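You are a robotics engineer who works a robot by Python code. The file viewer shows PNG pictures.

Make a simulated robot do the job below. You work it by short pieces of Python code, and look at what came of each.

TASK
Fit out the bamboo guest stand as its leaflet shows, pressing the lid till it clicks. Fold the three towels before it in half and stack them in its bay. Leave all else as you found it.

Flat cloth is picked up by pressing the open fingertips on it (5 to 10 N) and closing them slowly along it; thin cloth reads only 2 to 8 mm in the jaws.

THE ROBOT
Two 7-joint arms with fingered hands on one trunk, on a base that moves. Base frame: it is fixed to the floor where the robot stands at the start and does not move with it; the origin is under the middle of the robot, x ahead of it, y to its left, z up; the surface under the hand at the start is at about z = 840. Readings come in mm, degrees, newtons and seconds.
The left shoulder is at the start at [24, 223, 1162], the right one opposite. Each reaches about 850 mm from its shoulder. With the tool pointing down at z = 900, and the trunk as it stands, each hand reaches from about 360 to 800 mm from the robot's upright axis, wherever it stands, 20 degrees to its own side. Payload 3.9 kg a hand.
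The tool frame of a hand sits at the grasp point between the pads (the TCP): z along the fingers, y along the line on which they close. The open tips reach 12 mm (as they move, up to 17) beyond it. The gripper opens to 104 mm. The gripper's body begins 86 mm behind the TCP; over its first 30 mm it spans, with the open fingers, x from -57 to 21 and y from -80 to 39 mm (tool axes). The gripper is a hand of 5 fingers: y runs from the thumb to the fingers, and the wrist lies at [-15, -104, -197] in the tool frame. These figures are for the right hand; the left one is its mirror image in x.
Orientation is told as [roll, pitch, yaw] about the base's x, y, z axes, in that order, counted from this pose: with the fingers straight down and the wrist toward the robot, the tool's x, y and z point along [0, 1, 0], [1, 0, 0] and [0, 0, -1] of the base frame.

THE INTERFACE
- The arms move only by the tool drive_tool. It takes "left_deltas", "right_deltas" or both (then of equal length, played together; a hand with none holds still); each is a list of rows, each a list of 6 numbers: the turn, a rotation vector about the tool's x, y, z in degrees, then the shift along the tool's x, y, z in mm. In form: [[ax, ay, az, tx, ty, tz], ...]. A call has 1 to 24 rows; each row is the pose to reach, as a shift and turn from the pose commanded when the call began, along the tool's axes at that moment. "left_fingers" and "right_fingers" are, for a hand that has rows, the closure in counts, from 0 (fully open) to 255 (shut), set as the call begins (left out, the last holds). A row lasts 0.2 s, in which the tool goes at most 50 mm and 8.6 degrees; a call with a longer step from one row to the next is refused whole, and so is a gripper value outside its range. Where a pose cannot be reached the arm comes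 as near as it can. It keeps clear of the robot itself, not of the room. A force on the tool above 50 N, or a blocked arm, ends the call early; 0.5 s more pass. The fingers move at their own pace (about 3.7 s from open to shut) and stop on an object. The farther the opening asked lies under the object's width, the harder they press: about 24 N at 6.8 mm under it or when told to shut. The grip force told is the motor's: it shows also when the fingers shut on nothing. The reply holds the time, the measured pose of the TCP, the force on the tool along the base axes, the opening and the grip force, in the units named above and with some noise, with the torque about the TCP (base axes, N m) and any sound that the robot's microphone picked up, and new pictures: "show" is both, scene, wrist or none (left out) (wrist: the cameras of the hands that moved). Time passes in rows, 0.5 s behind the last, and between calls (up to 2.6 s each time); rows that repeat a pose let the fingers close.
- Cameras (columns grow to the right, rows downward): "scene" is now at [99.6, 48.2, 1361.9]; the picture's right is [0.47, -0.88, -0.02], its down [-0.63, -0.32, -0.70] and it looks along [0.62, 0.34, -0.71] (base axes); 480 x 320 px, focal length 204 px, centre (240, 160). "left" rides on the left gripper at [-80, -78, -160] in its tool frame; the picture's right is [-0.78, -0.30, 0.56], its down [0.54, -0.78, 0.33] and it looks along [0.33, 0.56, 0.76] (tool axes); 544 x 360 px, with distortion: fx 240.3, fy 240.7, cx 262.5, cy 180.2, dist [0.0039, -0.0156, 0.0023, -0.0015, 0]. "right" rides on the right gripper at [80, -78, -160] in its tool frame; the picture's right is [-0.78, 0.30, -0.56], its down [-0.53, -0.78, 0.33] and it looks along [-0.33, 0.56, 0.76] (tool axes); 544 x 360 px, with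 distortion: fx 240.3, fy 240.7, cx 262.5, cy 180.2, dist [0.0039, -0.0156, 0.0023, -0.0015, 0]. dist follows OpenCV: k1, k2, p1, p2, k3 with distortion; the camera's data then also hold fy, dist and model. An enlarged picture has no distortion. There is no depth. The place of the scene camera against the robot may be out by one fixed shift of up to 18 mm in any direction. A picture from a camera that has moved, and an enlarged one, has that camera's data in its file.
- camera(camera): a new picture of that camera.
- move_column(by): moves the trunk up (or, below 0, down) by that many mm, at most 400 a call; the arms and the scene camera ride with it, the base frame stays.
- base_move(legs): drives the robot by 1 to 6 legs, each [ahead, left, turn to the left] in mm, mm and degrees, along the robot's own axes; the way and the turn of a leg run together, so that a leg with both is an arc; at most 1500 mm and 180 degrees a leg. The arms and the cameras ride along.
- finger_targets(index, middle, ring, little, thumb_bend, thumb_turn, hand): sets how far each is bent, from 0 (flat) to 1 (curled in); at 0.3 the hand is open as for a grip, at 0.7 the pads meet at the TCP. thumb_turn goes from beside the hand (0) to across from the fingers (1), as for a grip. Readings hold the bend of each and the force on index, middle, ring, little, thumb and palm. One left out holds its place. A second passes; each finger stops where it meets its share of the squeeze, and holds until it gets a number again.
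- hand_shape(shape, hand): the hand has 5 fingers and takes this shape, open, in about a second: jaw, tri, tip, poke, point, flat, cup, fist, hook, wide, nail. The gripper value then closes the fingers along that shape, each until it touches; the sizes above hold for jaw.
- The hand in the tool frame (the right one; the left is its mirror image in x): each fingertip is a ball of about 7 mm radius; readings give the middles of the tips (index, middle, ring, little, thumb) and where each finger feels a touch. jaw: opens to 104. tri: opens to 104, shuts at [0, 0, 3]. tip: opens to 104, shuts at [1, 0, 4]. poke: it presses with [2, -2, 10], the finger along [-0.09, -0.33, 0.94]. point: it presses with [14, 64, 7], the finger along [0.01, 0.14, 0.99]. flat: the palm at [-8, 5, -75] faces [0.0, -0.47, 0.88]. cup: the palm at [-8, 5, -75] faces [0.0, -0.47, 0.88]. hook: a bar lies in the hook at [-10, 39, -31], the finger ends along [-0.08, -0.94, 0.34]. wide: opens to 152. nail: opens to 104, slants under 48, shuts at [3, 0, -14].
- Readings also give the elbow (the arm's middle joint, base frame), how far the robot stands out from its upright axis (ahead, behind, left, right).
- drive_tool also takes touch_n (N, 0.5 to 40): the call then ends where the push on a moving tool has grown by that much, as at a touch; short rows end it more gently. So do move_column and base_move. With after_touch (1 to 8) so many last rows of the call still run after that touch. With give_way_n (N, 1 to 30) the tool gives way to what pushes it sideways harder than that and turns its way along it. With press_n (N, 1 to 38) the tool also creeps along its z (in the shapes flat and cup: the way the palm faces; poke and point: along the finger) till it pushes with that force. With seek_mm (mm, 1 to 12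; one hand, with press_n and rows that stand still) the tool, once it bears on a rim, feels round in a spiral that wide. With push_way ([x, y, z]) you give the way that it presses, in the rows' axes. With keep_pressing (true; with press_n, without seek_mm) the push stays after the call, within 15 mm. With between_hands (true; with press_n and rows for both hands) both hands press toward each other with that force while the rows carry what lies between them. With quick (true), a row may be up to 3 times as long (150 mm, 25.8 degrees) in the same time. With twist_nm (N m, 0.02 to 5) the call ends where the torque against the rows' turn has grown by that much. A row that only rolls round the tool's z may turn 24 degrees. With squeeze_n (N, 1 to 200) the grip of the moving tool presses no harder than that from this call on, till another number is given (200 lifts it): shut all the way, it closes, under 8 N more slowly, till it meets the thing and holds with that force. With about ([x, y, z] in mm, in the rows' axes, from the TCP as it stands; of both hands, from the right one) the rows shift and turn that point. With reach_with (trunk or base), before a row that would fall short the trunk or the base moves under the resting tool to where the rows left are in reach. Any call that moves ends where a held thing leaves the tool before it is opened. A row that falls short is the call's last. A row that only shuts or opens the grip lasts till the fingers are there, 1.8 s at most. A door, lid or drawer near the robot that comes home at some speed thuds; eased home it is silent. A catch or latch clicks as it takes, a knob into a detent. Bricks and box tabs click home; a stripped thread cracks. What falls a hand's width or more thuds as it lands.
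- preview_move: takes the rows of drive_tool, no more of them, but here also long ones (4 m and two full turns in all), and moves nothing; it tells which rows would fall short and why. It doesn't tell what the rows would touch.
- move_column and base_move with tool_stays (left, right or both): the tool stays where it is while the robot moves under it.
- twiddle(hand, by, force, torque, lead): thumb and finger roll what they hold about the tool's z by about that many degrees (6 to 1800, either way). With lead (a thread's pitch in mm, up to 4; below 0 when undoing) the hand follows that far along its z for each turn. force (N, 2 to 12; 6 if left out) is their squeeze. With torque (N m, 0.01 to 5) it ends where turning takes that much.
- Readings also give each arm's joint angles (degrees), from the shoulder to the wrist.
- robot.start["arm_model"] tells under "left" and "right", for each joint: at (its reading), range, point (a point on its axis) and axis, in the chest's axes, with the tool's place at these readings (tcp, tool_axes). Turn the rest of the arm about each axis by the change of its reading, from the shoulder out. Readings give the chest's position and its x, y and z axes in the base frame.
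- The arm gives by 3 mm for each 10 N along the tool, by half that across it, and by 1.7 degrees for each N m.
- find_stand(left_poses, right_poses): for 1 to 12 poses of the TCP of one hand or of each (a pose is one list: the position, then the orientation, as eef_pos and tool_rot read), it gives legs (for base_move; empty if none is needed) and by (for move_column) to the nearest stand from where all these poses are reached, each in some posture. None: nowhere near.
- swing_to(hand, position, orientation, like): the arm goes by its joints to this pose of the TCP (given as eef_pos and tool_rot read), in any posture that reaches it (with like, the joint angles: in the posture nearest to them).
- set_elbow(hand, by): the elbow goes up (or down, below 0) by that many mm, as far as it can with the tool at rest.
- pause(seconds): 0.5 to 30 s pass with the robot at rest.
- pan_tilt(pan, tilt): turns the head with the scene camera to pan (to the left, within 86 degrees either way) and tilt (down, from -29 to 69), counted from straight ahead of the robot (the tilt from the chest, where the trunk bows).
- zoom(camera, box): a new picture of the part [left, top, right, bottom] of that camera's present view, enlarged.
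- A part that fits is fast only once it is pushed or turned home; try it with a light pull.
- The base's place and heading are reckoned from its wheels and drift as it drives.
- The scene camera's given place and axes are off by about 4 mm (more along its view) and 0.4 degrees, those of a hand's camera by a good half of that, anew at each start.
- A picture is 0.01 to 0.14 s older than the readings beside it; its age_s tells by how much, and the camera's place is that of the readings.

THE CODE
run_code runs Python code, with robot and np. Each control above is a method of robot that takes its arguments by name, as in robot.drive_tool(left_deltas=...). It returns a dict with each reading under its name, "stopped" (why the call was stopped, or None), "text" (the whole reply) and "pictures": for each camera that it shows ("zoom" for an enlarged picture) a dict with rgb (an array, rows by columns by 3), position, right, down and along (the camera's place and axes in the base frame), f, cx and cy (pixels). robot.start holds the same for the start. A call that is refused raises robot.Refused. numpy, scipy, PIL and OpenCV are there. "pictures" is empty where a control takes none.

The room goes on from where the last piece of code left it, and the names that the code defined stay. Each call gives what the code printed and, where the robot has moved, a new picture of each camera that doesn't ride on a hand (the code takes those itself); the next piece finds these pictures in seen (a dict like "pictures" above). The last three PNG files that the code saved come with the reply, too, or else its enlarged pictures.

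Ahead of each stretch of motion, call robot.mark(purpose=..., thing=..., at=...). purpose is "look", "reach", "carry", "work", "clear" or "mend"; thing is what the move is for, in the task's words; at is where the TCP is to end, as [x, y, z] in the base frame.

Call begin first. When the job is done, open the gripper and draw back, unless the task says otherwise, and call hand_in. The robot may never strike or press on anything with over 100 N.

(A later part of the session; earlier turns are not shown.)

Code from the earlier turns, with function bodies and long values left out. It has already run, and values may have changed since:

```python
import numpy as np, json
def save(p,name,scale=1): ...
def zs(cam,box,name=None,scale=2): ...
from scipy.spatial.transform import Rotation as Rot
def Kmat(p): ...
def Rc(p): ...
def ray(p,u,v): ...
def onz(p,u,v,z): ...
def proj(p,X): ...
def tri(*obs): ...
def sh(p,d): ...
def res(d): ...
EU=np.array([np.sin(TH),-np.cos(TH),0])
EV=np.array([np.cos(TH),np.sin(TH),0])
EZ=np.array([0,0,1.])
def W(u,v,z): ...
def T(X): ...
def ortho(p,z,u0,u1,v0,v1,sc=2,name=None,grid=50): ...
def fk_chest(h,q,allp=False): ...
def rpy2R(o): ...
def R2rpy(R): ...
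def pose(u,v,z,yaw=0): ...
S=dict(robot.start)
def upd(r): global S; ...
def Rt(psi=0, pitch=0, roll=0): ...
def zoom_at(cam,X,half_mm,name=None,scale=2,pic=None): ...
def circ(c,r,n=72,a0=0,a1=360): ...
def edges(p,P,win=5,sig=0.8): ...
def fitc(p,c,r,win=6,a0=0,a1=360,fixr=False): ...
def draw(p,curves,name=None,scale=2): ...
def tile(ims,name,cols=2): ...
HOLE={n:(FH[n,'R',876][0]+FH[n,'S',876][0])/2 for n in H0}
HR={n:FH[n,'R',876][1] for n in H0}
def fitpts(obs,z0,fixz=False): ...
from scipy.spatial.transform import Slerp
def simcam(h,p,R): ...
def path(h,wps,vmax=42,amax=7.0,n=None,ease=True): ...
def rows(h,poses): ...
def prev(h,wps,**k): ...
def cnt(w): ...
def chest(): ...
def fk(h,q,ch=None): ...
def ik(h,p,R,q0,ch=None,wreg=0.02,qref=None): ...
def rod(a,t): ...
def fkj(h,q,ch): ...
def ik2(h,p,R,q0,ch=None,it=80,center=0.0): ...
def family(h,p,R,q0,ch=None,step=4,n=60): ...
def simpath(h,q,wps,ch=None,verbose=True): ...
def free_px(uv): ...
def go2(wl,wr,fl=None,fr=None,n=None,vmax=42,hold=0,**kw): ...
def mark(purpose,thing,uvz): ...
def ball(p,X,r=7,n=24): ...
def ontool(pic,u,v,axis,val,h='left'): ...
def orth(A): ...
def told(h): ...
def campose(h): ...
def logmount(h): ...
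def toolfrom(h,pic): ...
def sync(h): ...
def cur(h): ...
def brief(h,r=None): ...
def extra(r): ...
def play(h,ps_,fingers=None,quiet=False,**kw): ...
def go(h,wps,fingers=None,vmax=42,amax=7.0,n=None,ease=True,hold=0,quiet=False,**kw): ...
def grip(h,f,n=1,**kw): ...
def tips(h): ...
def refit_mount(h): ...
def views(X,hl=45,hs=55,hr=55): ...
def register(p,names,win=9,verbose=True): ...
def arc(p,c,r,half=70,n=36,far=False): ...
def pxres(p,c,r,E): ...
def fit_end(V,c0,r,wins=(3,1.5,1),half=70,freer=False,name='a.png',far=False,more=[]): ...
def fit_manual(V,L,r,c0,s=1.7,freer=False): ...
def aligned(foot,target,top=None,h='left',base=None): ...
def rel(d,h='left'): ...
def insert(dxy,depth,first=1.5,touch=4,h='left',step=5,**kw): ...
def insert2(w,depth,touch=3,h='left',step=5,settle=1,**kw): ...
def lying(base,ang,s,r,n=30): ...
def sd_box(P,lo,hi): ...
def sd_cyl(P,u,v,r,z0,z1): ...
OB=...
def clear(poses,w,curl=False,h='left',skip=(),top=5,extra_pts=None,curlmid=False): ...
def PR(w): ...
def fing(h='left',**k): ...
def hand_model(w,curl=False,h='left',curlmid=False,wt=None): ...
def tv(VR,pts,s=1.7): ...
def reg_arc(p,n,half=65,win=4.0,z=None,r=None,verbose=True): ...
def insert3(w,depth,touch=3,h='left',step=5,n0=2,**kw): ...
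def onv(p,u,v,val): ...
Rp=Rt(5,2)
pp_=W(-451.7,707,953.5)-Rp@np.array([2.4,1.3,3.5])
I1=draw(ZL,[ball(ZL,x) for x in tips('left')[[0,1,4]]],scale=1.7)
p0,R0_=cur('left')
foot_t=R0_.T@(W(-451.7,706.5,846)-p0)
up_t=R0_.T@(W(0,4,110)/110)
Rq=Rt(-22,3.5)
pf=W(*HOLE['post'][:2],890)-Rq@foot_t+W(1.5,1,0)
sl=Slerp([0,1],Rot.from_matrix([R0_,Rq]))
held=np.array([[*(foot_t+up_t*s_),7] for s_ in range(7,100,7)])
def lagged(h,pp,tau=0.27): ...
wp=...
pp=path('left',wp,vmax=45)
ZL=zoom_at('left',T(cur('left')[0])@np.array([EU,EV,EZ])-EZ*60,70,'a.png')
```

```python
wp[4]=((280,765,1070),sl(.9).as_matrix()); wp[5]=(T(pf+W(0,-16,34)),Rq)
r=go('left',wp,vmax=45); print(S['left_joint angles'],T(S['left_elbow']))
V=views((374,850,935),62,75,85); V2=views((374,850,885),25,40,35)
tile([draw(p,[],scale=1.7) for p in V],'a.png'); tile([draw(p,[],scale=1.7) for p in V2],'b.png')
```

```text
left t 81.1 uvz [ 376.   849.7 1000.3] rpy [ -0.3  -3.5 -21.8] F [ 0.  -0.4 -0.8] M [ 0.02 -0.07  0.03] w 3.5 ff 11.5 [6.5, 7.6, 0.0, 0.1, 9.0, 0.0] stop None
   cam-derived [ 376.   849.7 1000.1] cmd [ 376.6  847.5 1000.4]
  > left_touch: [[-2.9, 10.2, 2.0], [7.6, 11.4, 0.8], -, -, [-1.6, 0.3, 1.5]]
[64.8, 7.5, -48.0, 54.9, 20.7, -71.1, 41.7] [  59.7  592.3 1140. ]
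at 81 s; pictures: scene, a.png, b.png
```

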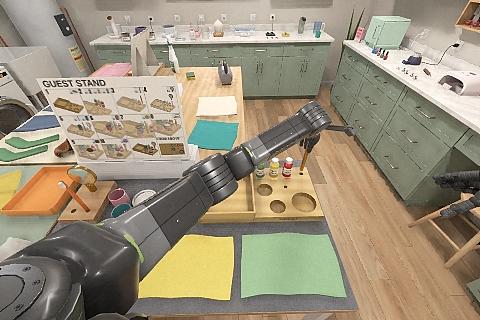

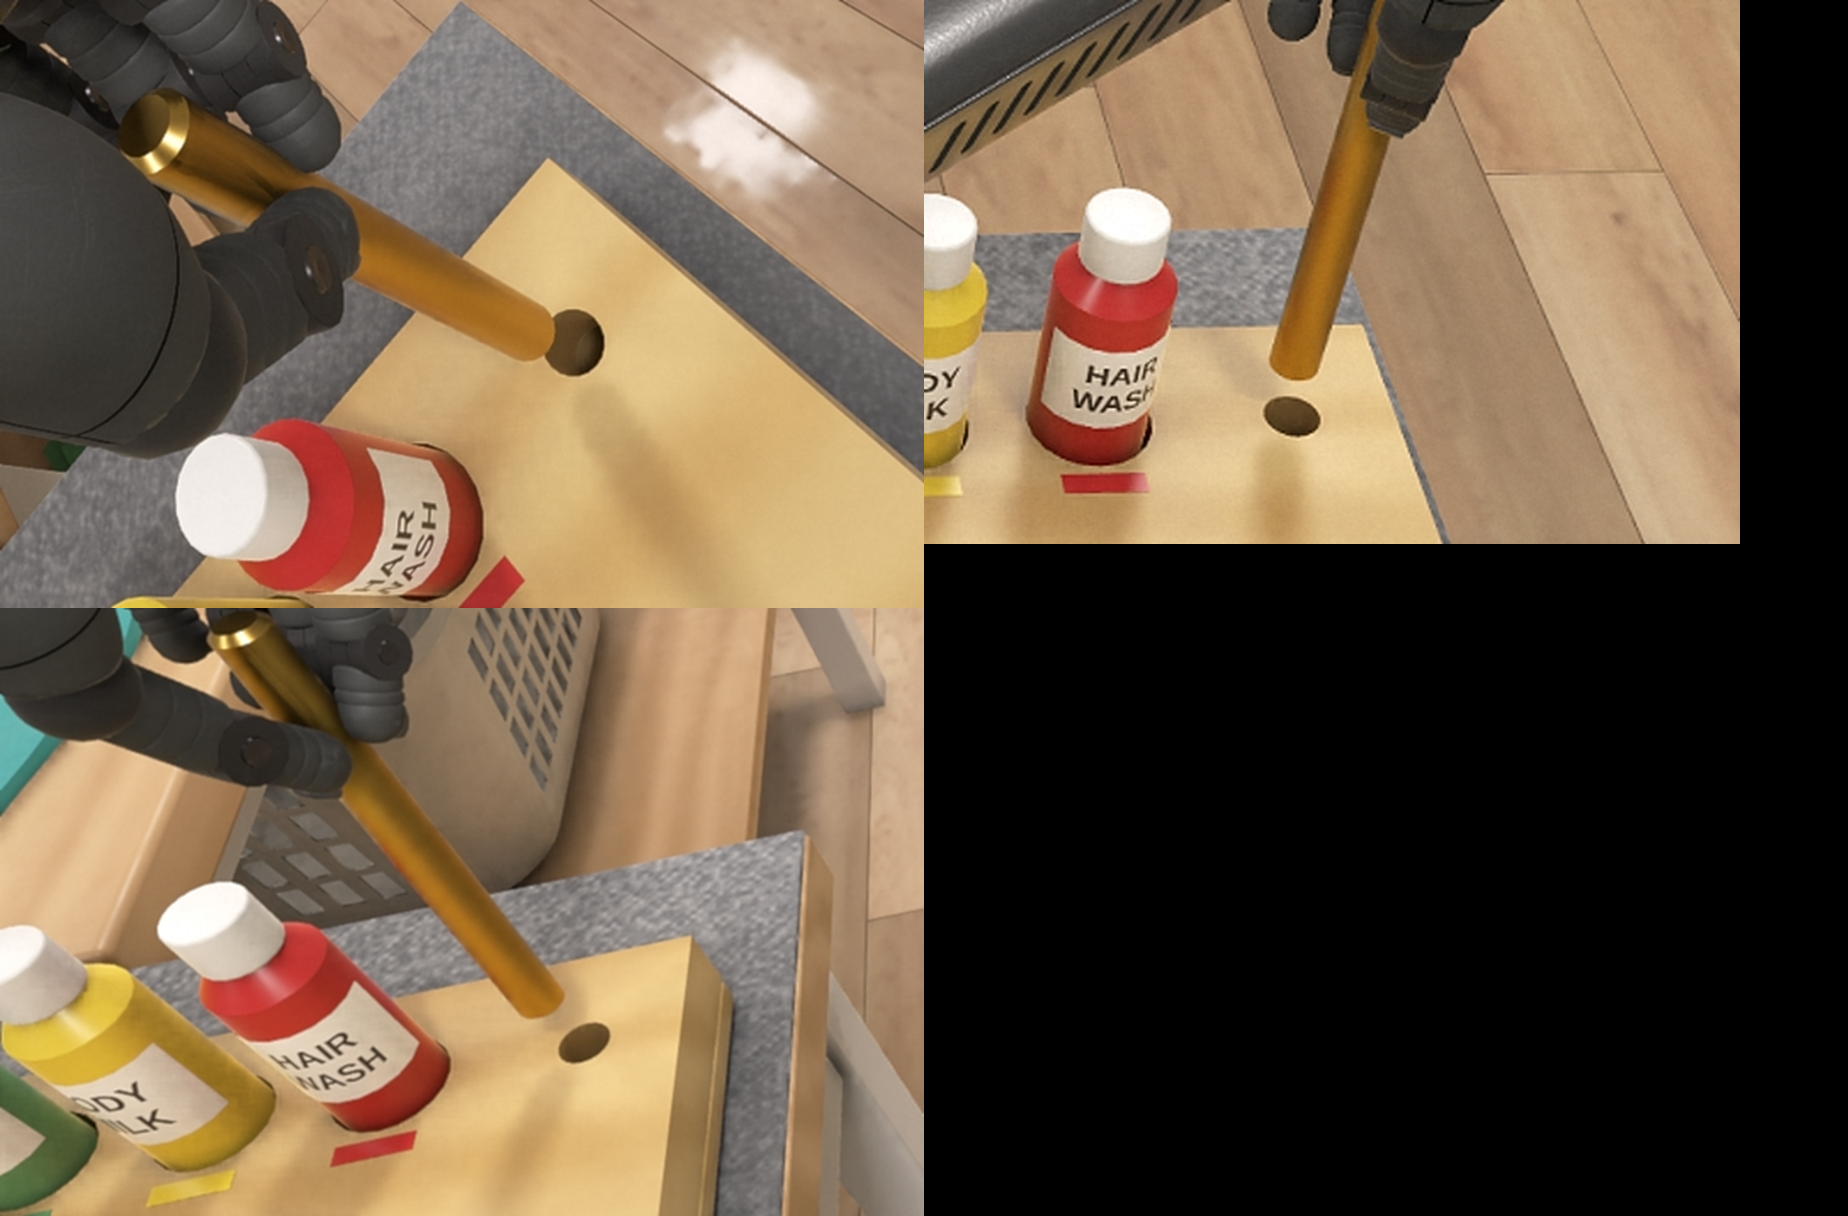

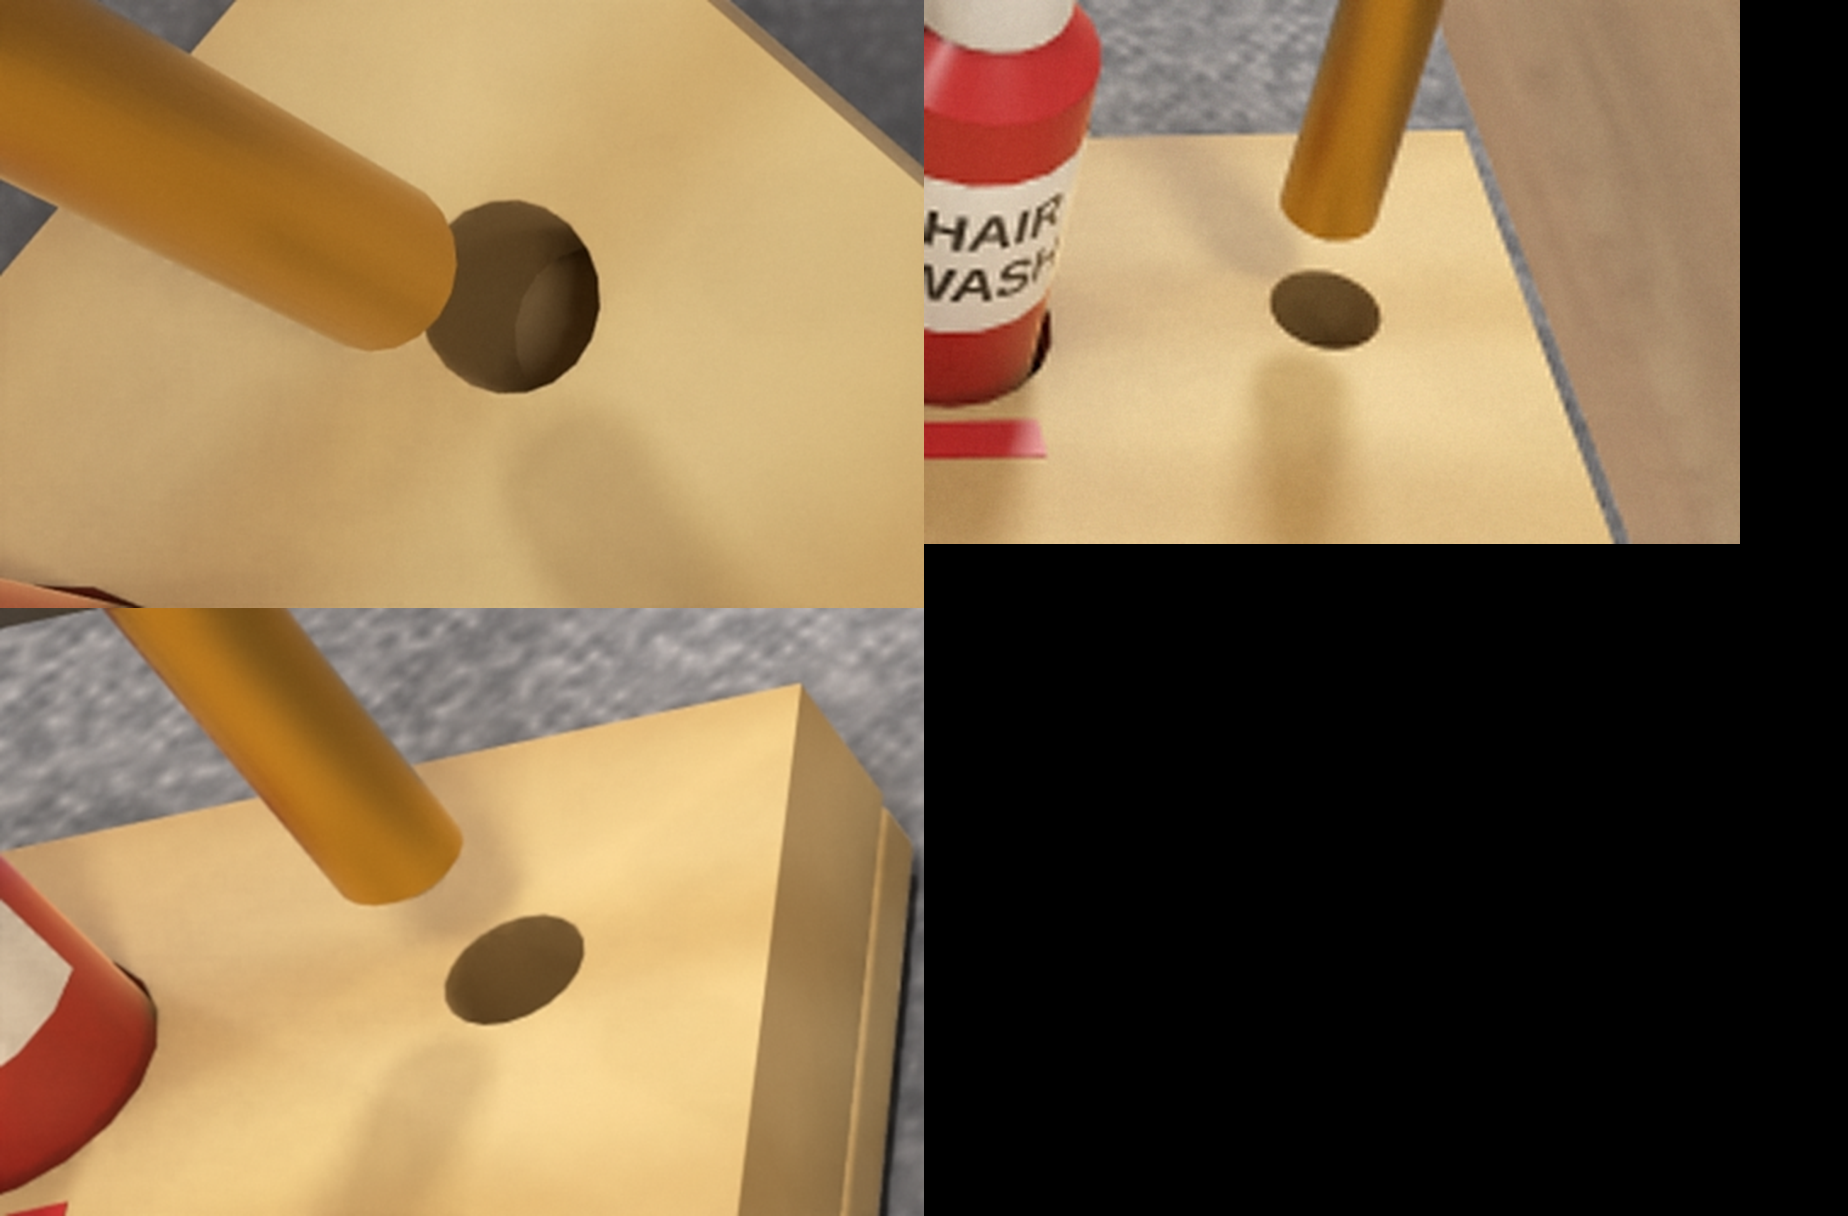

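```python
VR2=[reg_arc(p,'post',half=100) for p in V2]; VR=[reg_arc(p,'post',half=100) for p in V]
c=fit_manual(VR2,[[(445,215),(457,265),(430,325),(375,350)],[(1281,207),(1300,232),(1335,241),(1372,228)],[(462,845),(445,880),(410,900),(370,906)]],6.8,(373,851,893))
c,r_=fit_end(VR2,c,6.8,wins=(0.8,0.5),half=80,freer=True,more=[circ(HOLE['post'],HR['post'])]); print(HOLE['post']-c)
top=tv(VR,[(152,128),None,(240,629)]); print(np.linalg.norm(top-c))
```

```text
reg post [2.2 0.4] 0.07
    reg post [1.1 0.1] 0.1
    reg post [ 2.  -2.9] 0.08
    reg post [2.1 0.6] 0.01
    reg post [ 1.  -0.1] 0.08
    reg post [ 1.9 -2.7] 0.06
manual [370.9 852.8 895.5   6.8] 0.21
end [370.9 852.7 895.9] r 6.85 res [0.03, 0.06, 0.07]
[  2.8  -2.2 -19.9]
tri [ 375.7  855.5 1032.1] [0.2, 0.2]
136.34343531886262
at 81 s; pictures: a.png
```

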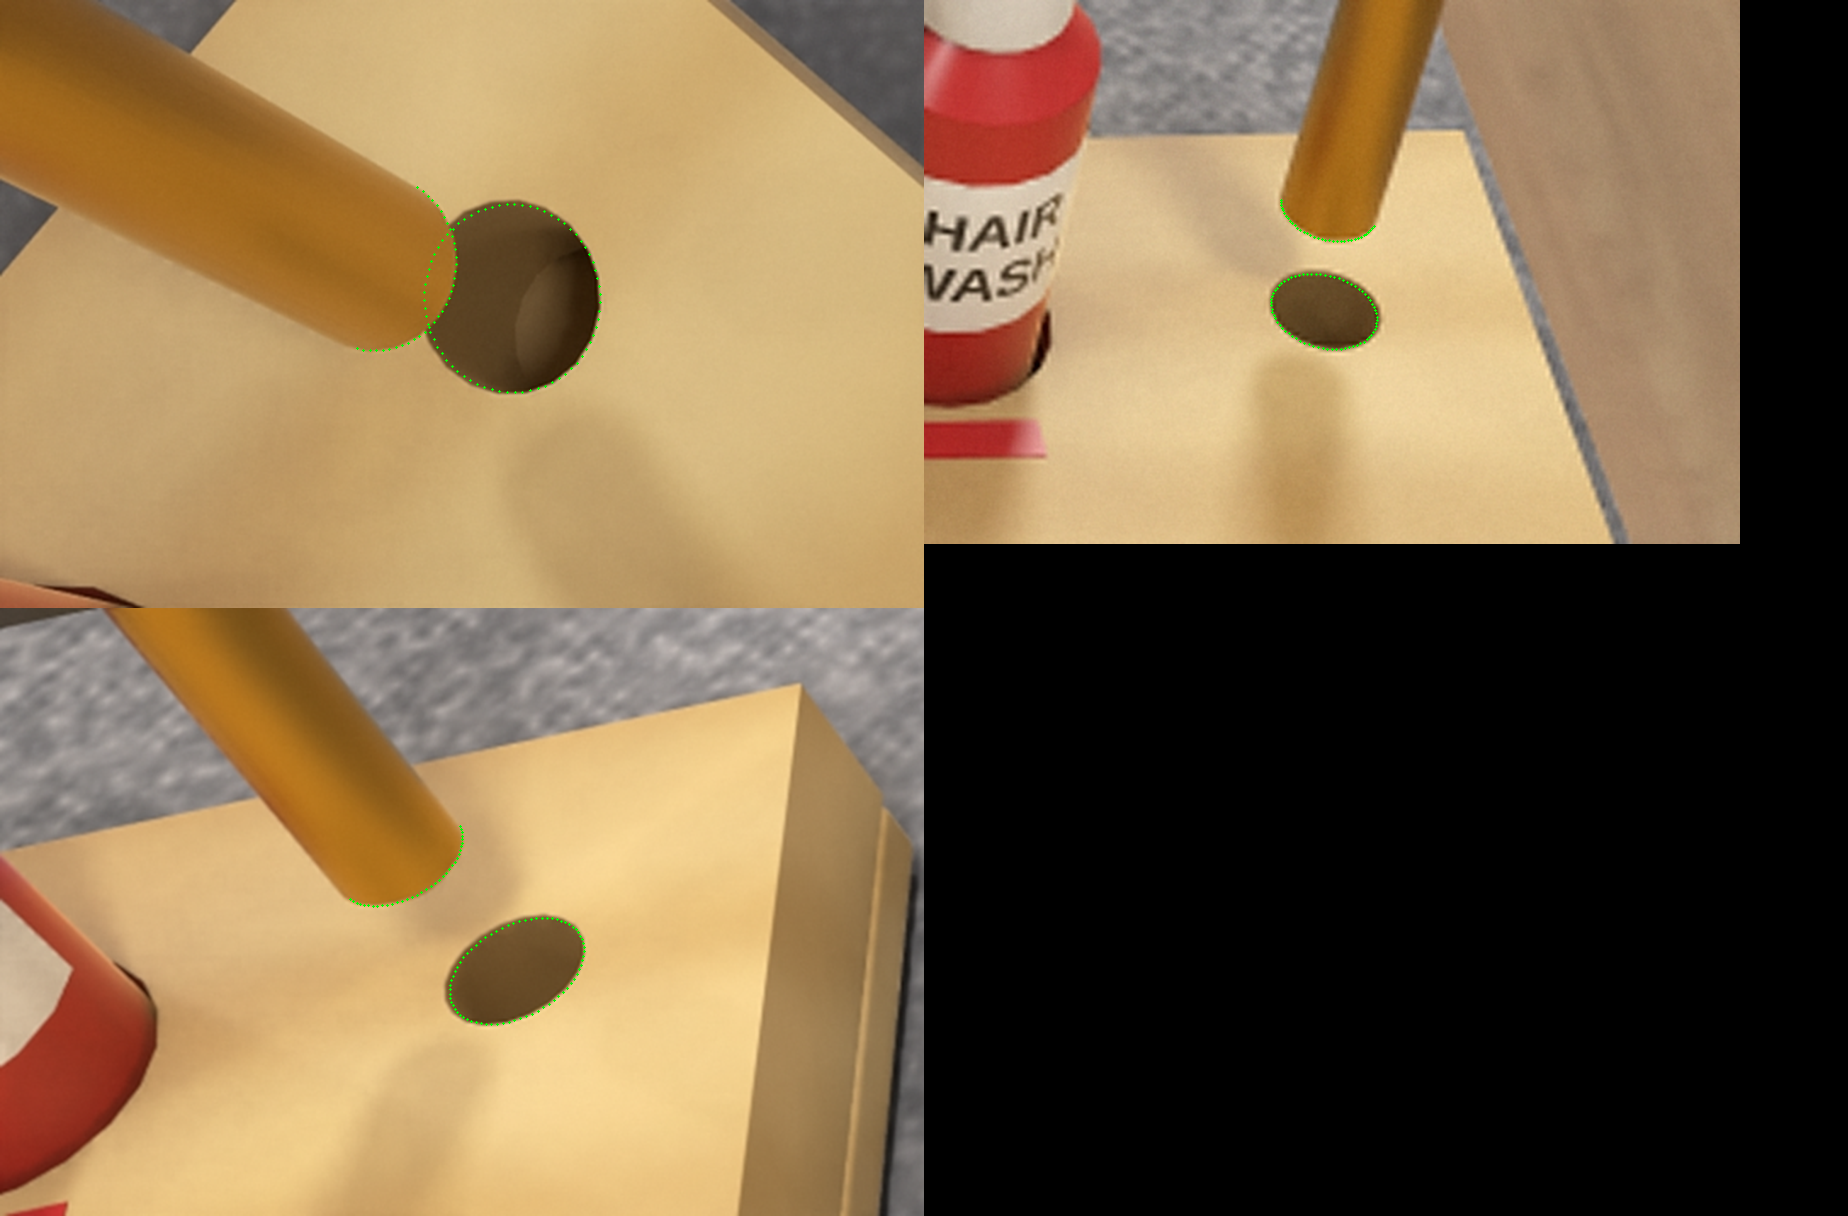

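```python
sync('left'); w=aligned(c,[*HOLE['post'][:2],884],top=top); print(w[0])
mark('carry','post',w[0]-[0,0,28])
r=insert3(w,36,touch=4,n0=3)
V=views((374,850,935),62,75,85); tile([draw(p,[],scale=1.2) for p in V],'a.png',3)
```

```text
[375.1 845.3 988.2]
left t 84.2 uvz [375.5 845.9 960.6] rpy [ -1.5  -5.1 -21.8] F [ 0.1 -0.3  0.1] M [ 0.03 -0.03  0.02] w 3.3 ff 11.8 [6.8, 8.0, 0.0, 0.0, 9.2, 0.0] stop stopped in row 12 (left hand): the force on the tool changed by as much as was asked; the commanded pose now lies on the row's line, as far along as the tool got
   cam-derived [375.5 845.7 960.5] cmd [375.5 845.7 960.5]
  > left_touch: [[-3.2, 9.4, 2.0], [6.9, 10.8, 1.2], -, -, [-0.8, -0.4, 1.3]]
  > stopped in row 12 (left hand): the force on the tool changed by as much as was asked; the commanded pose now lies on the row's line, as far along as the tool got
at 84 s; pictures: scene, a.png
```

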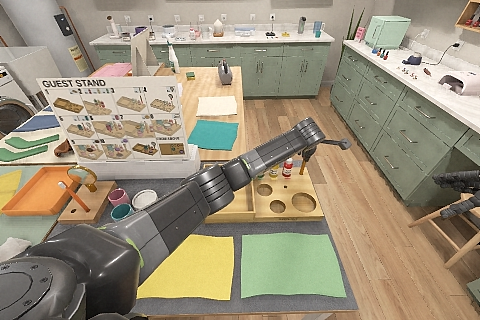

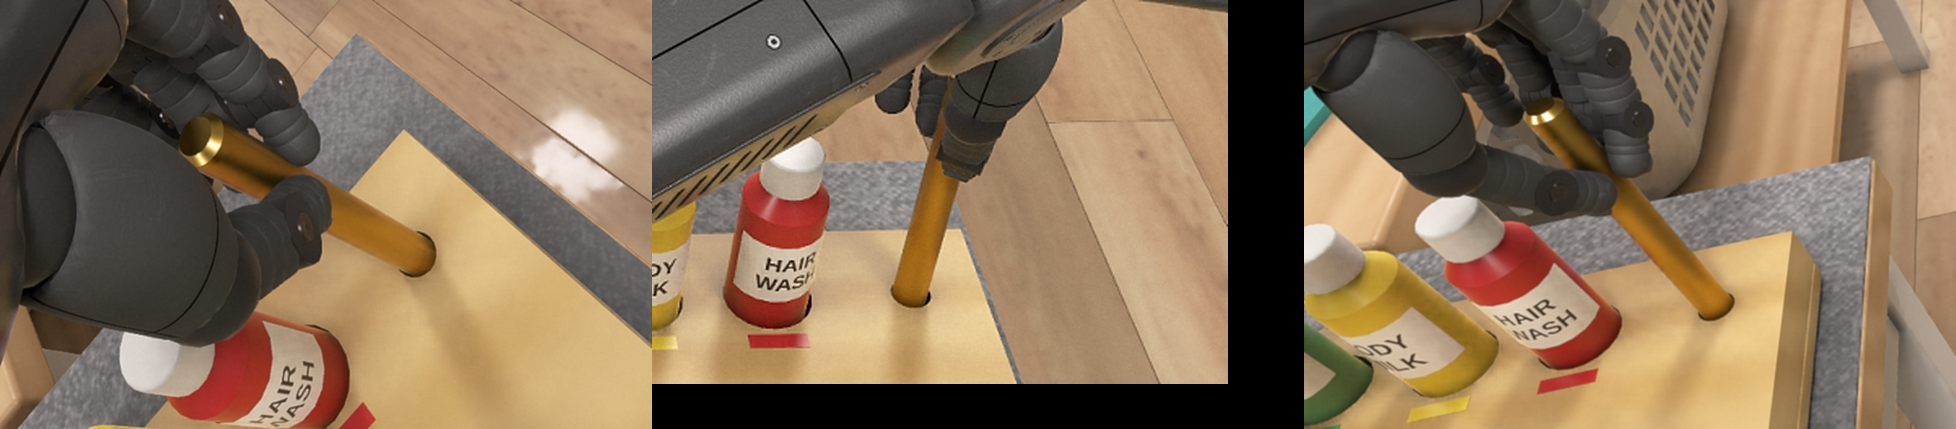

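```python
OB['post']=('c',373.7,850.5,7,854,993)
Rm=Rt(0,1.5,-12); pm=W(-428,797,978)-Rm@np.array([2.4,0,3.5]); print(T(pm)); clear([(pm,Rm)],30,skip=('mirror',))
pm2=pm+W(373.7+428,850.5-797,100); clear([(pm2,Rm)],30); print(ik2('left',pm2+EZ*45,Rm,S['left_joint angles'])[:2])
mark('clear','post',(375,846,1030))
r=fing(index=0.58,middle=0.58,thumb_bend=0.58,ring=0.58,little=0.58); sync('left')
p0,R0_=cur('left'); sl=Slerp([0,1],Rot.from_matrix([R0_,Rm]))
wp=[(T(p0+W(0,1,55)),R0_),((345,830,1050),sl(0.1).as_matrix()),((-30,790,1060),sl(0.6).as_matrix()),((-330,785,1075),sl(0.95).as_matrix()),((-418,793,1062),Rm),(T(pm+W(0,0,52)),Rm)]
pp=path('left',wp,vmax=43); print(len(pp)); clear(lagged('left',pp),31)
simpath('left',np.array(S['left_joint angles']),[(tuple(np.round(a).tolist()),b) for a,b in wp+[(T(pm),Rm)]])
```

```text
[-426.4  796.9  981.9]
clearance [((26.7, 'middle', 0), 'leaflet1'), ((31.0, 'middle', 0), 'leaflet2'), ((37.4, 'thumb', 0), 'brush'), ((44.7, 'middle', 0), 'leaflet'), ((55.7, 'middle', 0), 'leaflet3')]
clearance [((77.7, 'middle', 0), 'post'), ((118.1, 'ring', 0), 'red'), ((135.0, 'little', 0), 'yellow'), ((162.3, 'little', 0), 'green'), ((193.1, 'middle', 0), 'deck')]
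(array([ 73.4,   5.3, -39.9,  58.3,  17.2, -88.1,  60.2]), np.float64(0.011466399227360048))
left t 85.4 uvz [374.9 845.5 960.4] rpy [ -1.5  -5.1 -21.7] F [ 0.2 -0.2  0. ] M [ 0.04 -0.03  0.03] w 33.7 ff 0.0 [0.0, 0.1, 0.0, 0.1, 0.0, 0.1] stop None
  > left_mean force: [-0.11, -0.35, 0.14]
  > right_mean force: [-0.26, 0.24, 1.23]
   bend [0.57, 0.57, 0.57, 0.57, 0.58, 1.0] tips [[-5.7, 24.1, 4.0], [11.1, 24.7, 4.2], [27.6, 25.2, -0.1], [43.0, 26.3, -11.9], [1.8, -24.1, 3.5]]
23
clearance [((4.9, 'index', 12), 'post'), ((24.8, 'little', 0), 'red'), ((31.4, 'middle', 134), 'leaflet2'), ((33.4, 'thumb', 134), 'mirror'), ((41.0, 'middle', 134), 'leaflet3')]
    (375.0, 846.0, 1015.0) [ 64.   9. -47.  60.  20. -72.  43.] err 0.0 elbow [  54.  595. 1136.]
    (345, 830, 1050) [ 63.  14. -45.  73.  21. -82.  45.] err 0.0 elbow [  25.  603. 1132.]
    (-30, 790, 1060) [  7.  74.   1. 116.  54. -70.  50.] err 0.0 elbow [-319.  495. 1182.]
    (-330, 785, 1075) [-25.  59.  63.  86.  70. -81.  -1.] err 0.0 elbow [-339.  408. 1127.]
    (-418, 793, 1062) [-23.  65.  65.  64.  74. -79. -18.] err 0.0 elbow [-343.  428. 1152.]
    (-426.0, 797.0, 1034.0) [-21.  64.  62.  60.  75. -76. -21.] err 0.0 elbow [-341.  430. 1147.]
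    (-426.0, 797.0, 982.0) [-19.  61.  56.  57.  75. -70. -25.] err 0.0 elbow [-333.  427. 1128.]
at 85 s; pictures: scene
```

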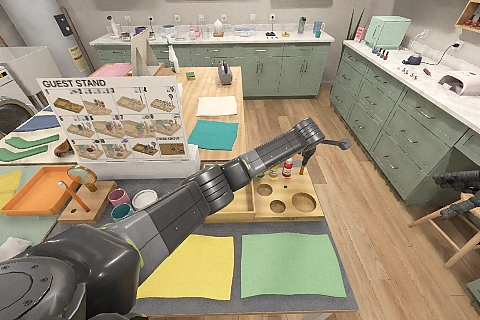

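```python
wp[0]=(T(p0+W(0,1,65)),R0_); wp[1]=((350,835,1058),sl(0.1).as_matrix())
pp=path('left',wp,vmax=43); print(len(pp)); clear(lagged('left',pp),33)
mark('reach','mirror',wp[-1][0])
r=go('left',wp,vmax=43); print(S['left_joint angles'],T(S['left_elbow']))
ZL=zoom_at('left',W(-428,797,940),85); ZS=zoom_at('scene',W(-428,797,945),85)
def vdisc(c,r,yaw=0,n=72):
    a=np.linspace(0,2*np.pi,n,endpoint=False); e=np.cos(np.radians(yaw))*EU+np.sin(np.radians(yaw))*EV
    return W(*c)+r*(np.cos(a)[:,None]*e+np.sin(a)[:,None]*EZ)
tile([draw(p,[vdisc((-428,793,947),45),vdisc((-428,801,947),45),circ((-428,797,866),11)],scale=1.7) for p in (ZL,ZS)],'a.png')
V=[zoom_at('scene',W(374,850,935),80),zoom_at('right',W(374,850,935),85)]
tile([draw(p,[],scale=1.7) for p in V],'b.png')
```

```text
23
clearance [((6.9, 'middle', 0), 'post'), ((25.6, 'little', 0), 'red'), ((30.9, 'middle', 134), 'leaflet2'), ((33.8, 'thumb', 134), 'mirror'), ((40.5, 'middle', 134), 'leaflet3')]
left t 91.3 uvz [-426.4  795.9 1032.6] rpy [-12.2  -1.6   0. ] F [ 0.3 -0.5  0.1] M [ 0.06 -0.05  0.03] w 34.3 ff 0.1 [0.1, 0.0, 0.1, 0.0, 0.1, 0.0] stop None
   cam-derived [-426.3  795.9 1032.4] cmd [-426.4  796.9 1033.9]
[-18.9, 62.7, 62.4, 62.0, 71.4, -77.5, -20.5] [-341.1  430.3 1137. ]
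at 91 s; pictures: scene, a.png, b.png
```

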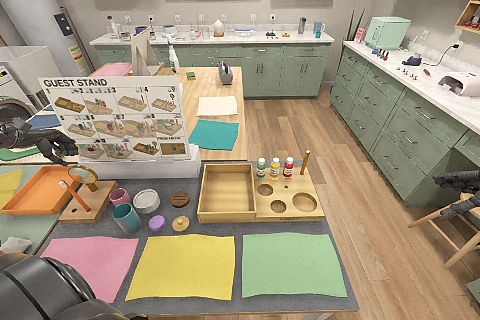

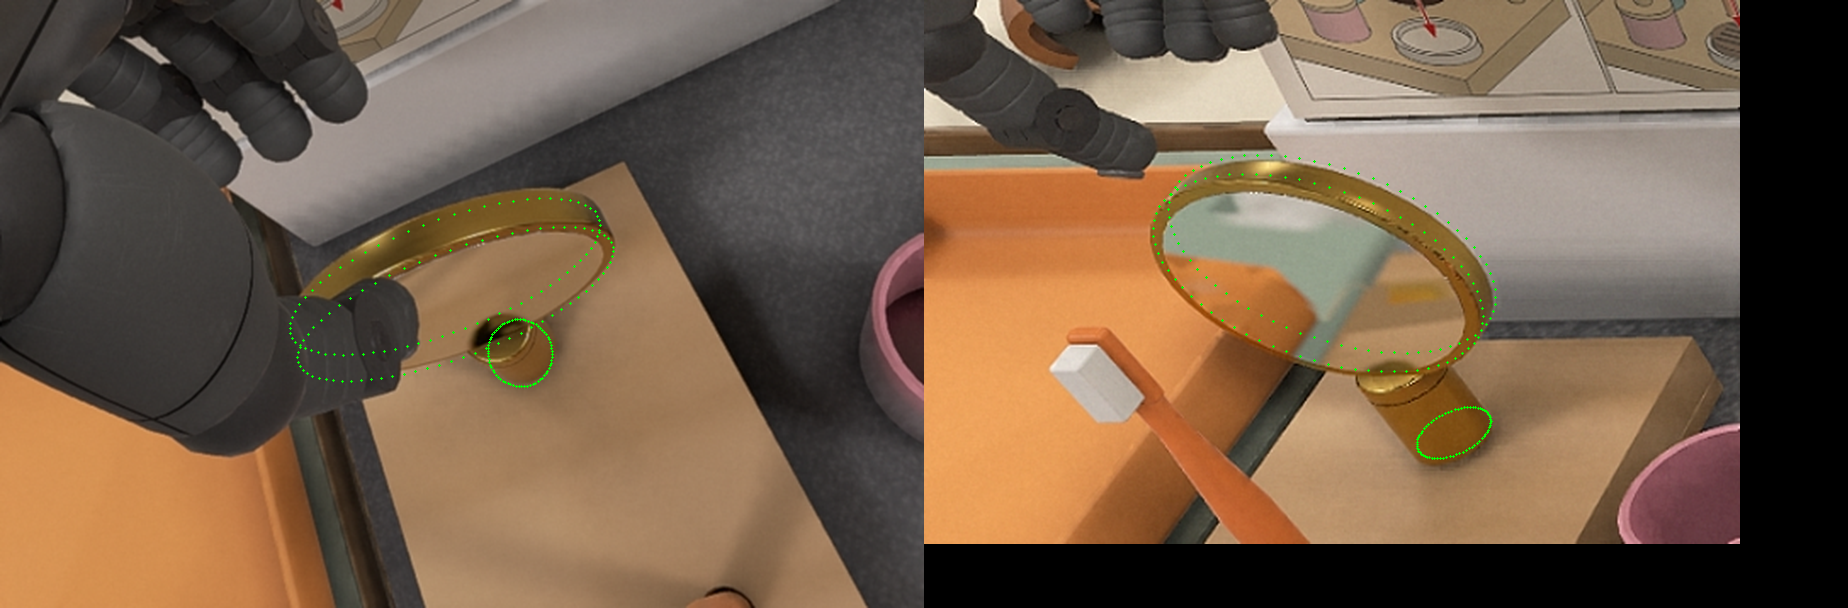

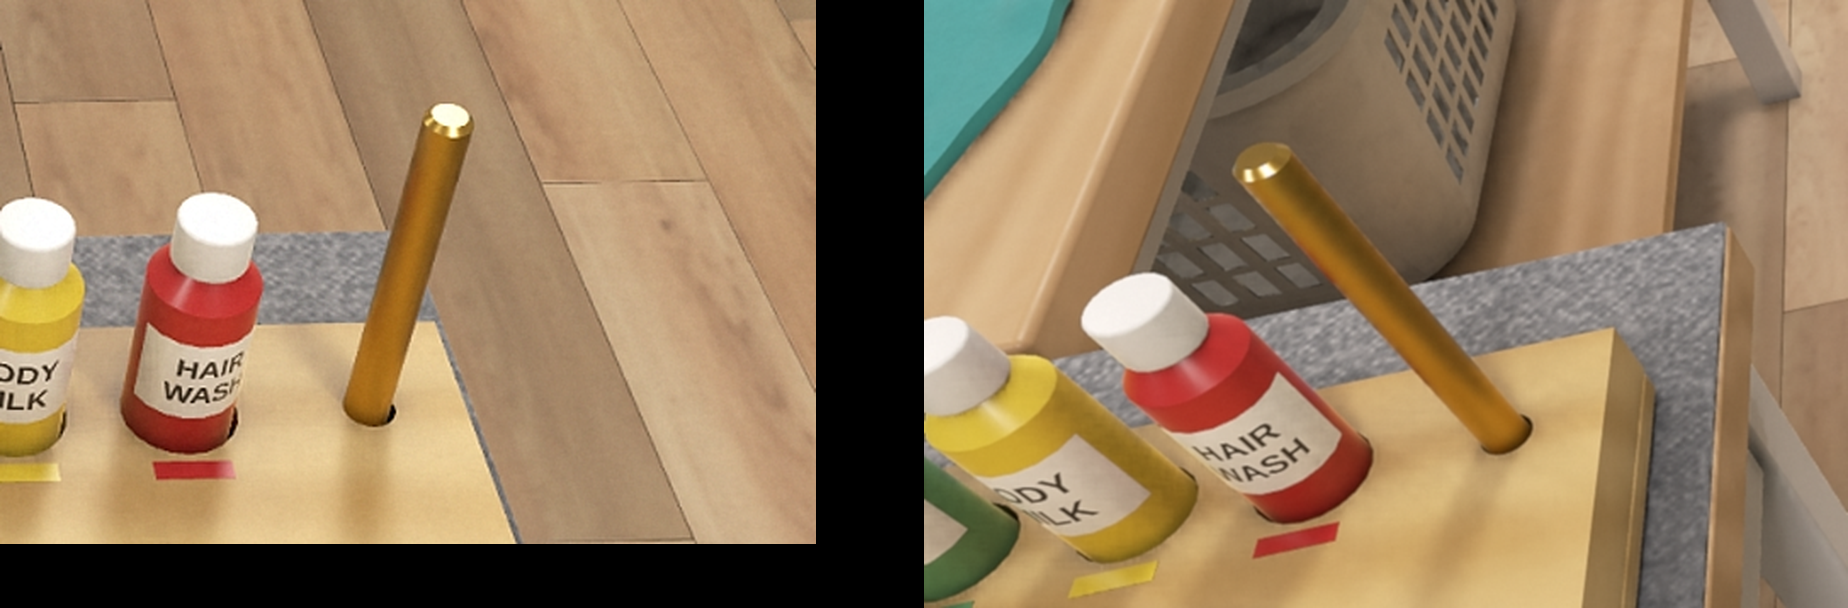

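```python
VP=[reg_arc(p,'post',half=60) for p in V]
X,e=tri((VP[0],449/1.7,115/1.7),(VP[1],(1263-924)/1.7,158/1.7)); ptop=T(X); print('post top',ptop,e)
sync('left'); pm=W(-427.5,798,976)-Rm@np.array([2.4,0,3.5])
mark('reach','mirror',T(pm))
r=go('left',[(T(pm+EZ*30),Rm),(T(pm),Rm)],fingers=cnt(20),vmax=13)
ZL=zoom_at('left',W(-428,797,950),55)
I1=draw(ZL,[],scale=1.7)
r=fing(index=0.8,middle=0.8,thumb_bend=0.8)
ZL=zoom_at('left',W(-428,797,950),55)
tile([I1,draw(ZL,[],scale=1.7)],'a.png')
```

```text
reg post [ 0.9 -0.2] 0.06
    reg post [  8.5 -14. ] 0.45
post top [372.2 853.1 996.7] [2.7, 2.7]
left t 92.8 uvz [-425.4  798.2  980. ] rpy [-12.2  -1.6   0. ] F [ 0.1 -0.3  0.2] M [ 0.03 -0.02  0.01] w 18.7 ff 0.1 [0.0, 0.1, 0.0, 0.0, 0.0, 0.1] stop None
   cam-derived [-425.5  798.2  979.7] cmd [-425.9  797.9  979.9]
left t 93.9 uvz [-425.5  798.4  979.7] rpy [-12.2  -1.6   0. ] F [ 0.3 -0.1  0.2] M [ 0.04 -0.05  0.02] w 6.2 ff 10.9 [6.3, 4.6, 0.1, 0.0, 10.7, 0.1] stop None
  > left_mean force: [-0.21, -0.39, 0.08]
  > left_touch: [[-8.5, 8.1, 2.7], [10.7, 6.1, 2.6], -, -, [-1.5, -3.4, 1.4]]
  > right_mean force: [-0.37, 0.17, 1.16]
   bend [0.67, 0.68, 0.62, 0.62, 0.65, 1.0] tips [[-6.4, 11.5, 3.1], [11.0, 10.8, 1.8], [27.4, 17.4, 0.2], [41.6, 19.4, -12.1], [-1.8, -7.6, 1.3]]
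at 94 s; pictures: scene, a.png
```

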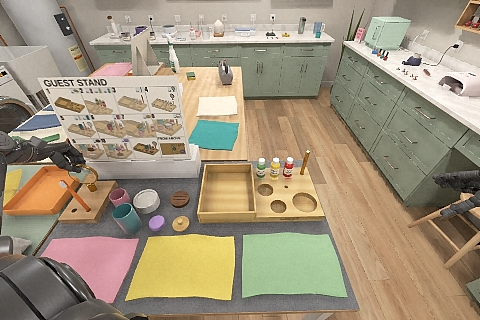

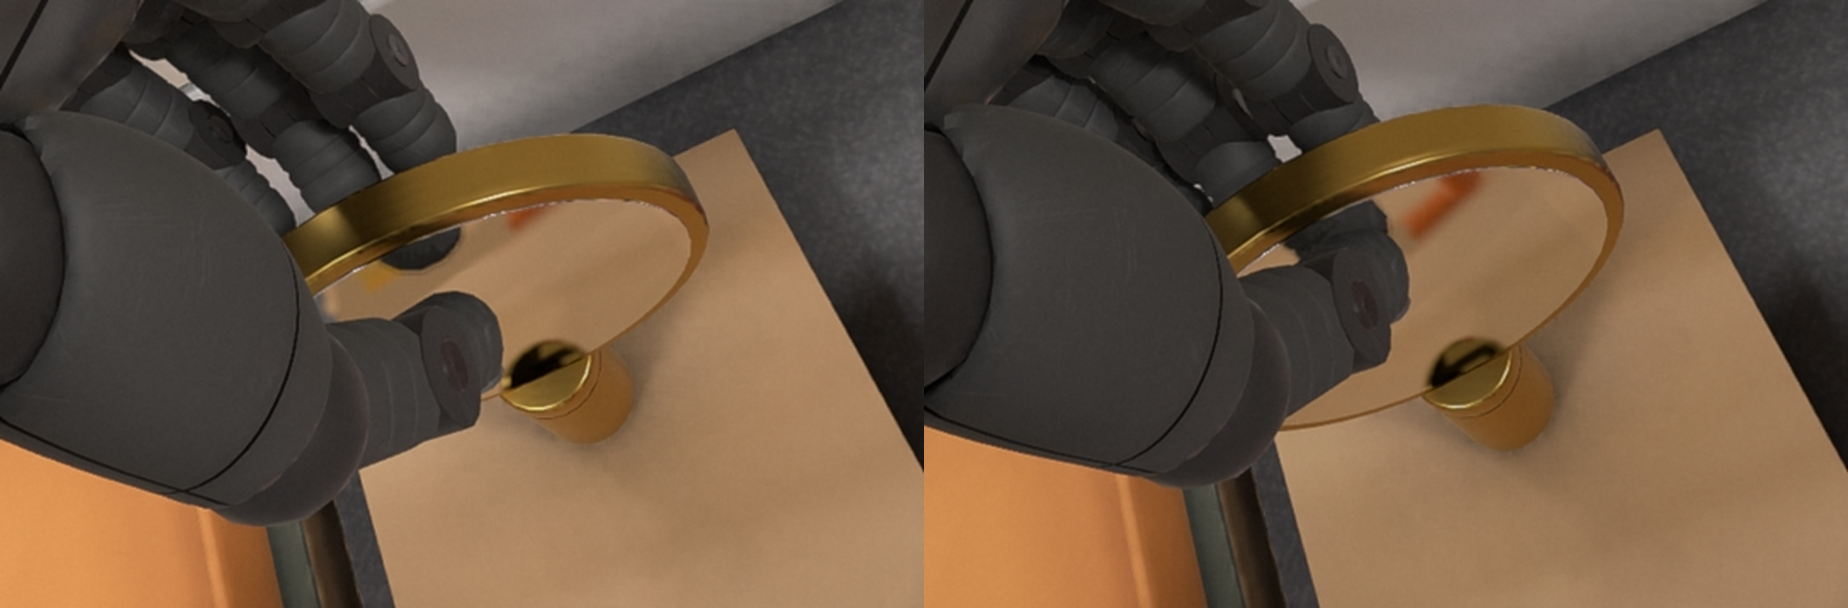

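```python
sync('left'); p0,R0_=cur('left'); foot_t=R0_.T@(W(-427.5,797,866)-p0)
mark('carry','mirror',(375,850,1125))
r=go('left',[(T(p0+W(0,0,40)),R0_),(T(p0+W(5,-3,85)),R0_)],vmax=18); sync('left')
ZL=zoom_at('left',W(-428,797,960),85); ZS=zoom_at('scene',W(-428,797,970),110)
tile([draw(p,[],scale=1.7) for p in (ZL,ZS)],'a.png')
pf=W(373.7,850.5,1008)-Rm@foot_t+W(1.5,1,0)
wp=[((-340,785,1105),Rm),((-30,790,1130),Rm),((270,830,1150),Rm),(T(pf+W(-12,-2,20)),Rm),(T(pf),Rm)]
prev('left',wp+[(T(pf-EZ*45),Rm)]); simpath('left',np.array(S['left_joint angles']),[(tuple(np.round(a).tolist()),b) for a,b in wp])
```

```text
left t 95.6 uvz [-420.7  796.1 1065.3] rpy [-12.2  -1.6   0. ] F [ 0.3 -0.5 -0.9] M [ 0.06 -0.05  0.03] w 6.2 ff 11.4 [6.6, 4.4, 0.1, 0.1, 11.0, 0.0] stop None
   cam-derived [-420.7  796.  1065.2] cmd [-420.5  795.4 1064.5]
  > left_touch: [[-7.4, 8.1, 2.6], [11.7, 6.1, 1.9], -, -, [-0.1, -3.5, 1.2]]
22 every row is in reach
left fingertips at the last pose, as now bent (base frame): [[944.0, 82.0, 1070.0], [934.0, 97.0, 1068.0], [931.0, 115.0, 1066.0], [925.0, 130.0, 1075.0], [923.0, 77.0, 1071.0]]
    (-340, 785, 1105) [-22.  62.  65.  85.  69. -86.  -0.] err 0.0 elbow [-343.  422. 1135.]
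    (-30, 790, 1130) [-18.  97.  23. 116.  69. -63.  68.] err 0.0 elbow [-329.  501. 1307.]
    (270, 830, 1150) [-66. 147.  65.  85.  73. -64.  91.] err 4.7 elbow [ -77.  625. 1375.]
    (366.0, 851.0, 1141.0) [-66. 147.  64.  86.  71. -55.  95.] err 88.3 elbow [ -77.  625. 1374.]
    (378.0, 853.0, 1121.0) [-66. 147.  61.  87.  69. -52.  97.] err 101.7 elbow [ -77.  625. 1373.]
at 96 s; pictures: scene, a.png
```

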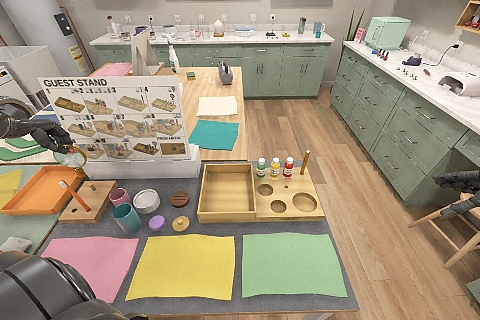

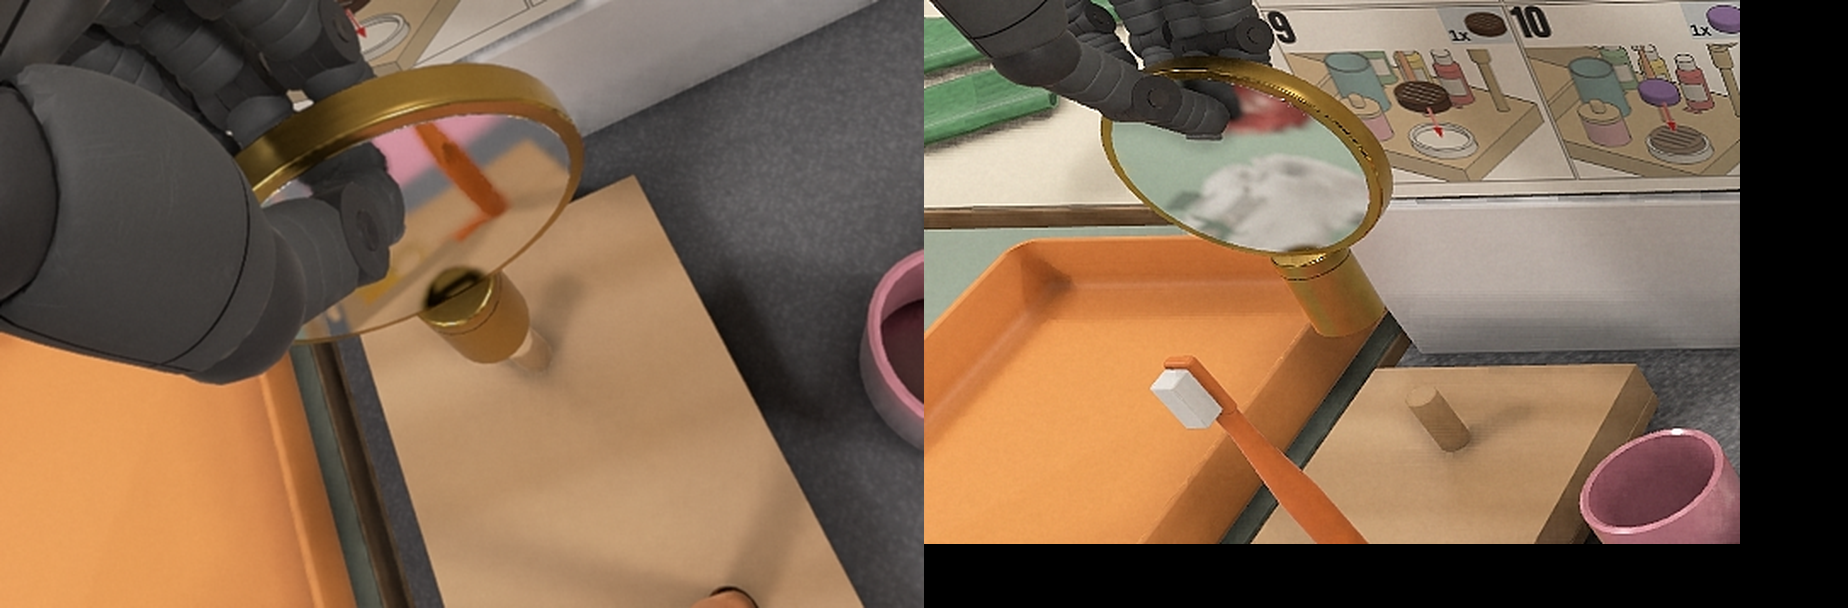

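```python
p0,R0_=cur('left'); qn=np.array(S['left_joint angles']); print(qn,T(S['left_elbow']))
wp=[((-340,785,1095),Rm),((-30,800,1100),Rm),((250,830,1135),Rm),(T(pf+W(-25,-3,22)),Rm),(T(pf),Rm)]
for q,P in family('left',p0,R0_,qn)[::3]:
    if 1070<P[3][2]<1150 and q[0]<25:
        print(q.round(),T(P[3]).round()); simpath('left',q,[(tuple(np.round(a).tolist()),b) for a,b in wp[1:3]+wp[4:]])
```

```text
[-20.   64.8  65.   64.4  71.3 -80.7 -17.3] [-345.5  432.8 1148. ]
[ 20.  56.  67.  63.  35. -99. -32.] [-276.  509. 1111.]
    (-30, 800, 1100) [  33.   23.   25.  114.   16. -113.   13.] err 0.0 elbow [ -92.  536. 1026.]
    (250, 830, 1135) [  55.    2.   -7.   88.   -6. -104.   34.] err 0.0 elbow [  67.  564. 1096.]
    (378.0, 853.0, 1121.0) [ 68.  -8. -12.  55. -10. -87.  45.] err 0.0 elbow [ 133.  558. 1162.]
[ 13.  57.  66.  63.  43. -96. -28.] [-291.  492. 1112.]
    (-30, 800, 1100) [  30.   31.   20.  114.   25. -110.   23.] err 0.0 elbow [-138.  533. 1034.]
    (250, 830, 1135) [  56.    8.  -14.   88.    3. -104.   42.] err 0.0 elbow [  39.  581. 1103.]
    (378.0, 853.0, 1121.0) [ 69.  -5. -20.  55.  -3. -88.  49.] err 0.0 elbow [ 118.  571. 1166.]
[  5.  59.  65.  63.  50. -92. -25.] [-306.  476. 1117.]
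    (-30, 800, 1100) [  26.   40.   15.  114.   34. -105.   32.] err 0.0 elbow [-187.  529. 1052.]
    (250, 830, 1135) [  58.   14.  -22.   88.   11. -103.   49.] err 0.0 elbow [  11.  596. 1115.]
    (378.0, 853.0, 1121.0) [ 70.  -1. -28.  55.   5. -87.  54.] err 0.0 elbow [ 103.  583. 1174.]
[ -3.  61.  64.  63.  58. -89. -22.] [-320.  460. 1125.]
    (-30, 800, 1100) [ 23.  50.   9. 114.  42. -98.  41.] err 0.0 elbow [-237.  524. 1084.]
    (250, 830, 1135) [  61.   20.  -29.   88.   19. -102.   55.] err 0.0 elbow [ -13.  610. 1131.]
    (378.0, 853.0, 1121.0) [ 73.   2. -36.  55.  13. -87.  58.] err 0.0 elbow [  90.  594. 1184.]
[-11.  63.  64.  63.  65. -85. -20.] [-333.  446. 1136.]
    (-30, 800, 1100) [ 20.  64.   2. 114.  51. -87.  51.] err 0.0 elbow [-285.  518. 1138.]
    (250, 830, 1135) [ 64.  24. -37.  88.  26. -99.  61.] err 0.0 elbow [ -34.  620. 1150.]
    (378.0, 853.0, 1121.0) [ 75.   5. -43.  55.  20. -86.  62.] err 0.0 elbow [  79.  603. 1195.]
[-20.  65.  65.  63.  72. -80. -18.] [-344.  434. 1149.]
    (-30, 800, 1100) [-15. 104.  10. 114.  68. -51.  74.] err 0.0 elbow [-319.  505. 1342.]
    (250, 830, 1135) [-61. 147.  56.  88.  75. -58.  94.] err 0.0 elbow [ -82.  618. 1392.]
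    (378.0, 853.0, 1121.0) [-66. 147.  61.  87.  69. -52.  97.] err 101.7 elbow [ -77.  625. 1373.]
at 96 s; pictures: none, as the robot has not moved
```

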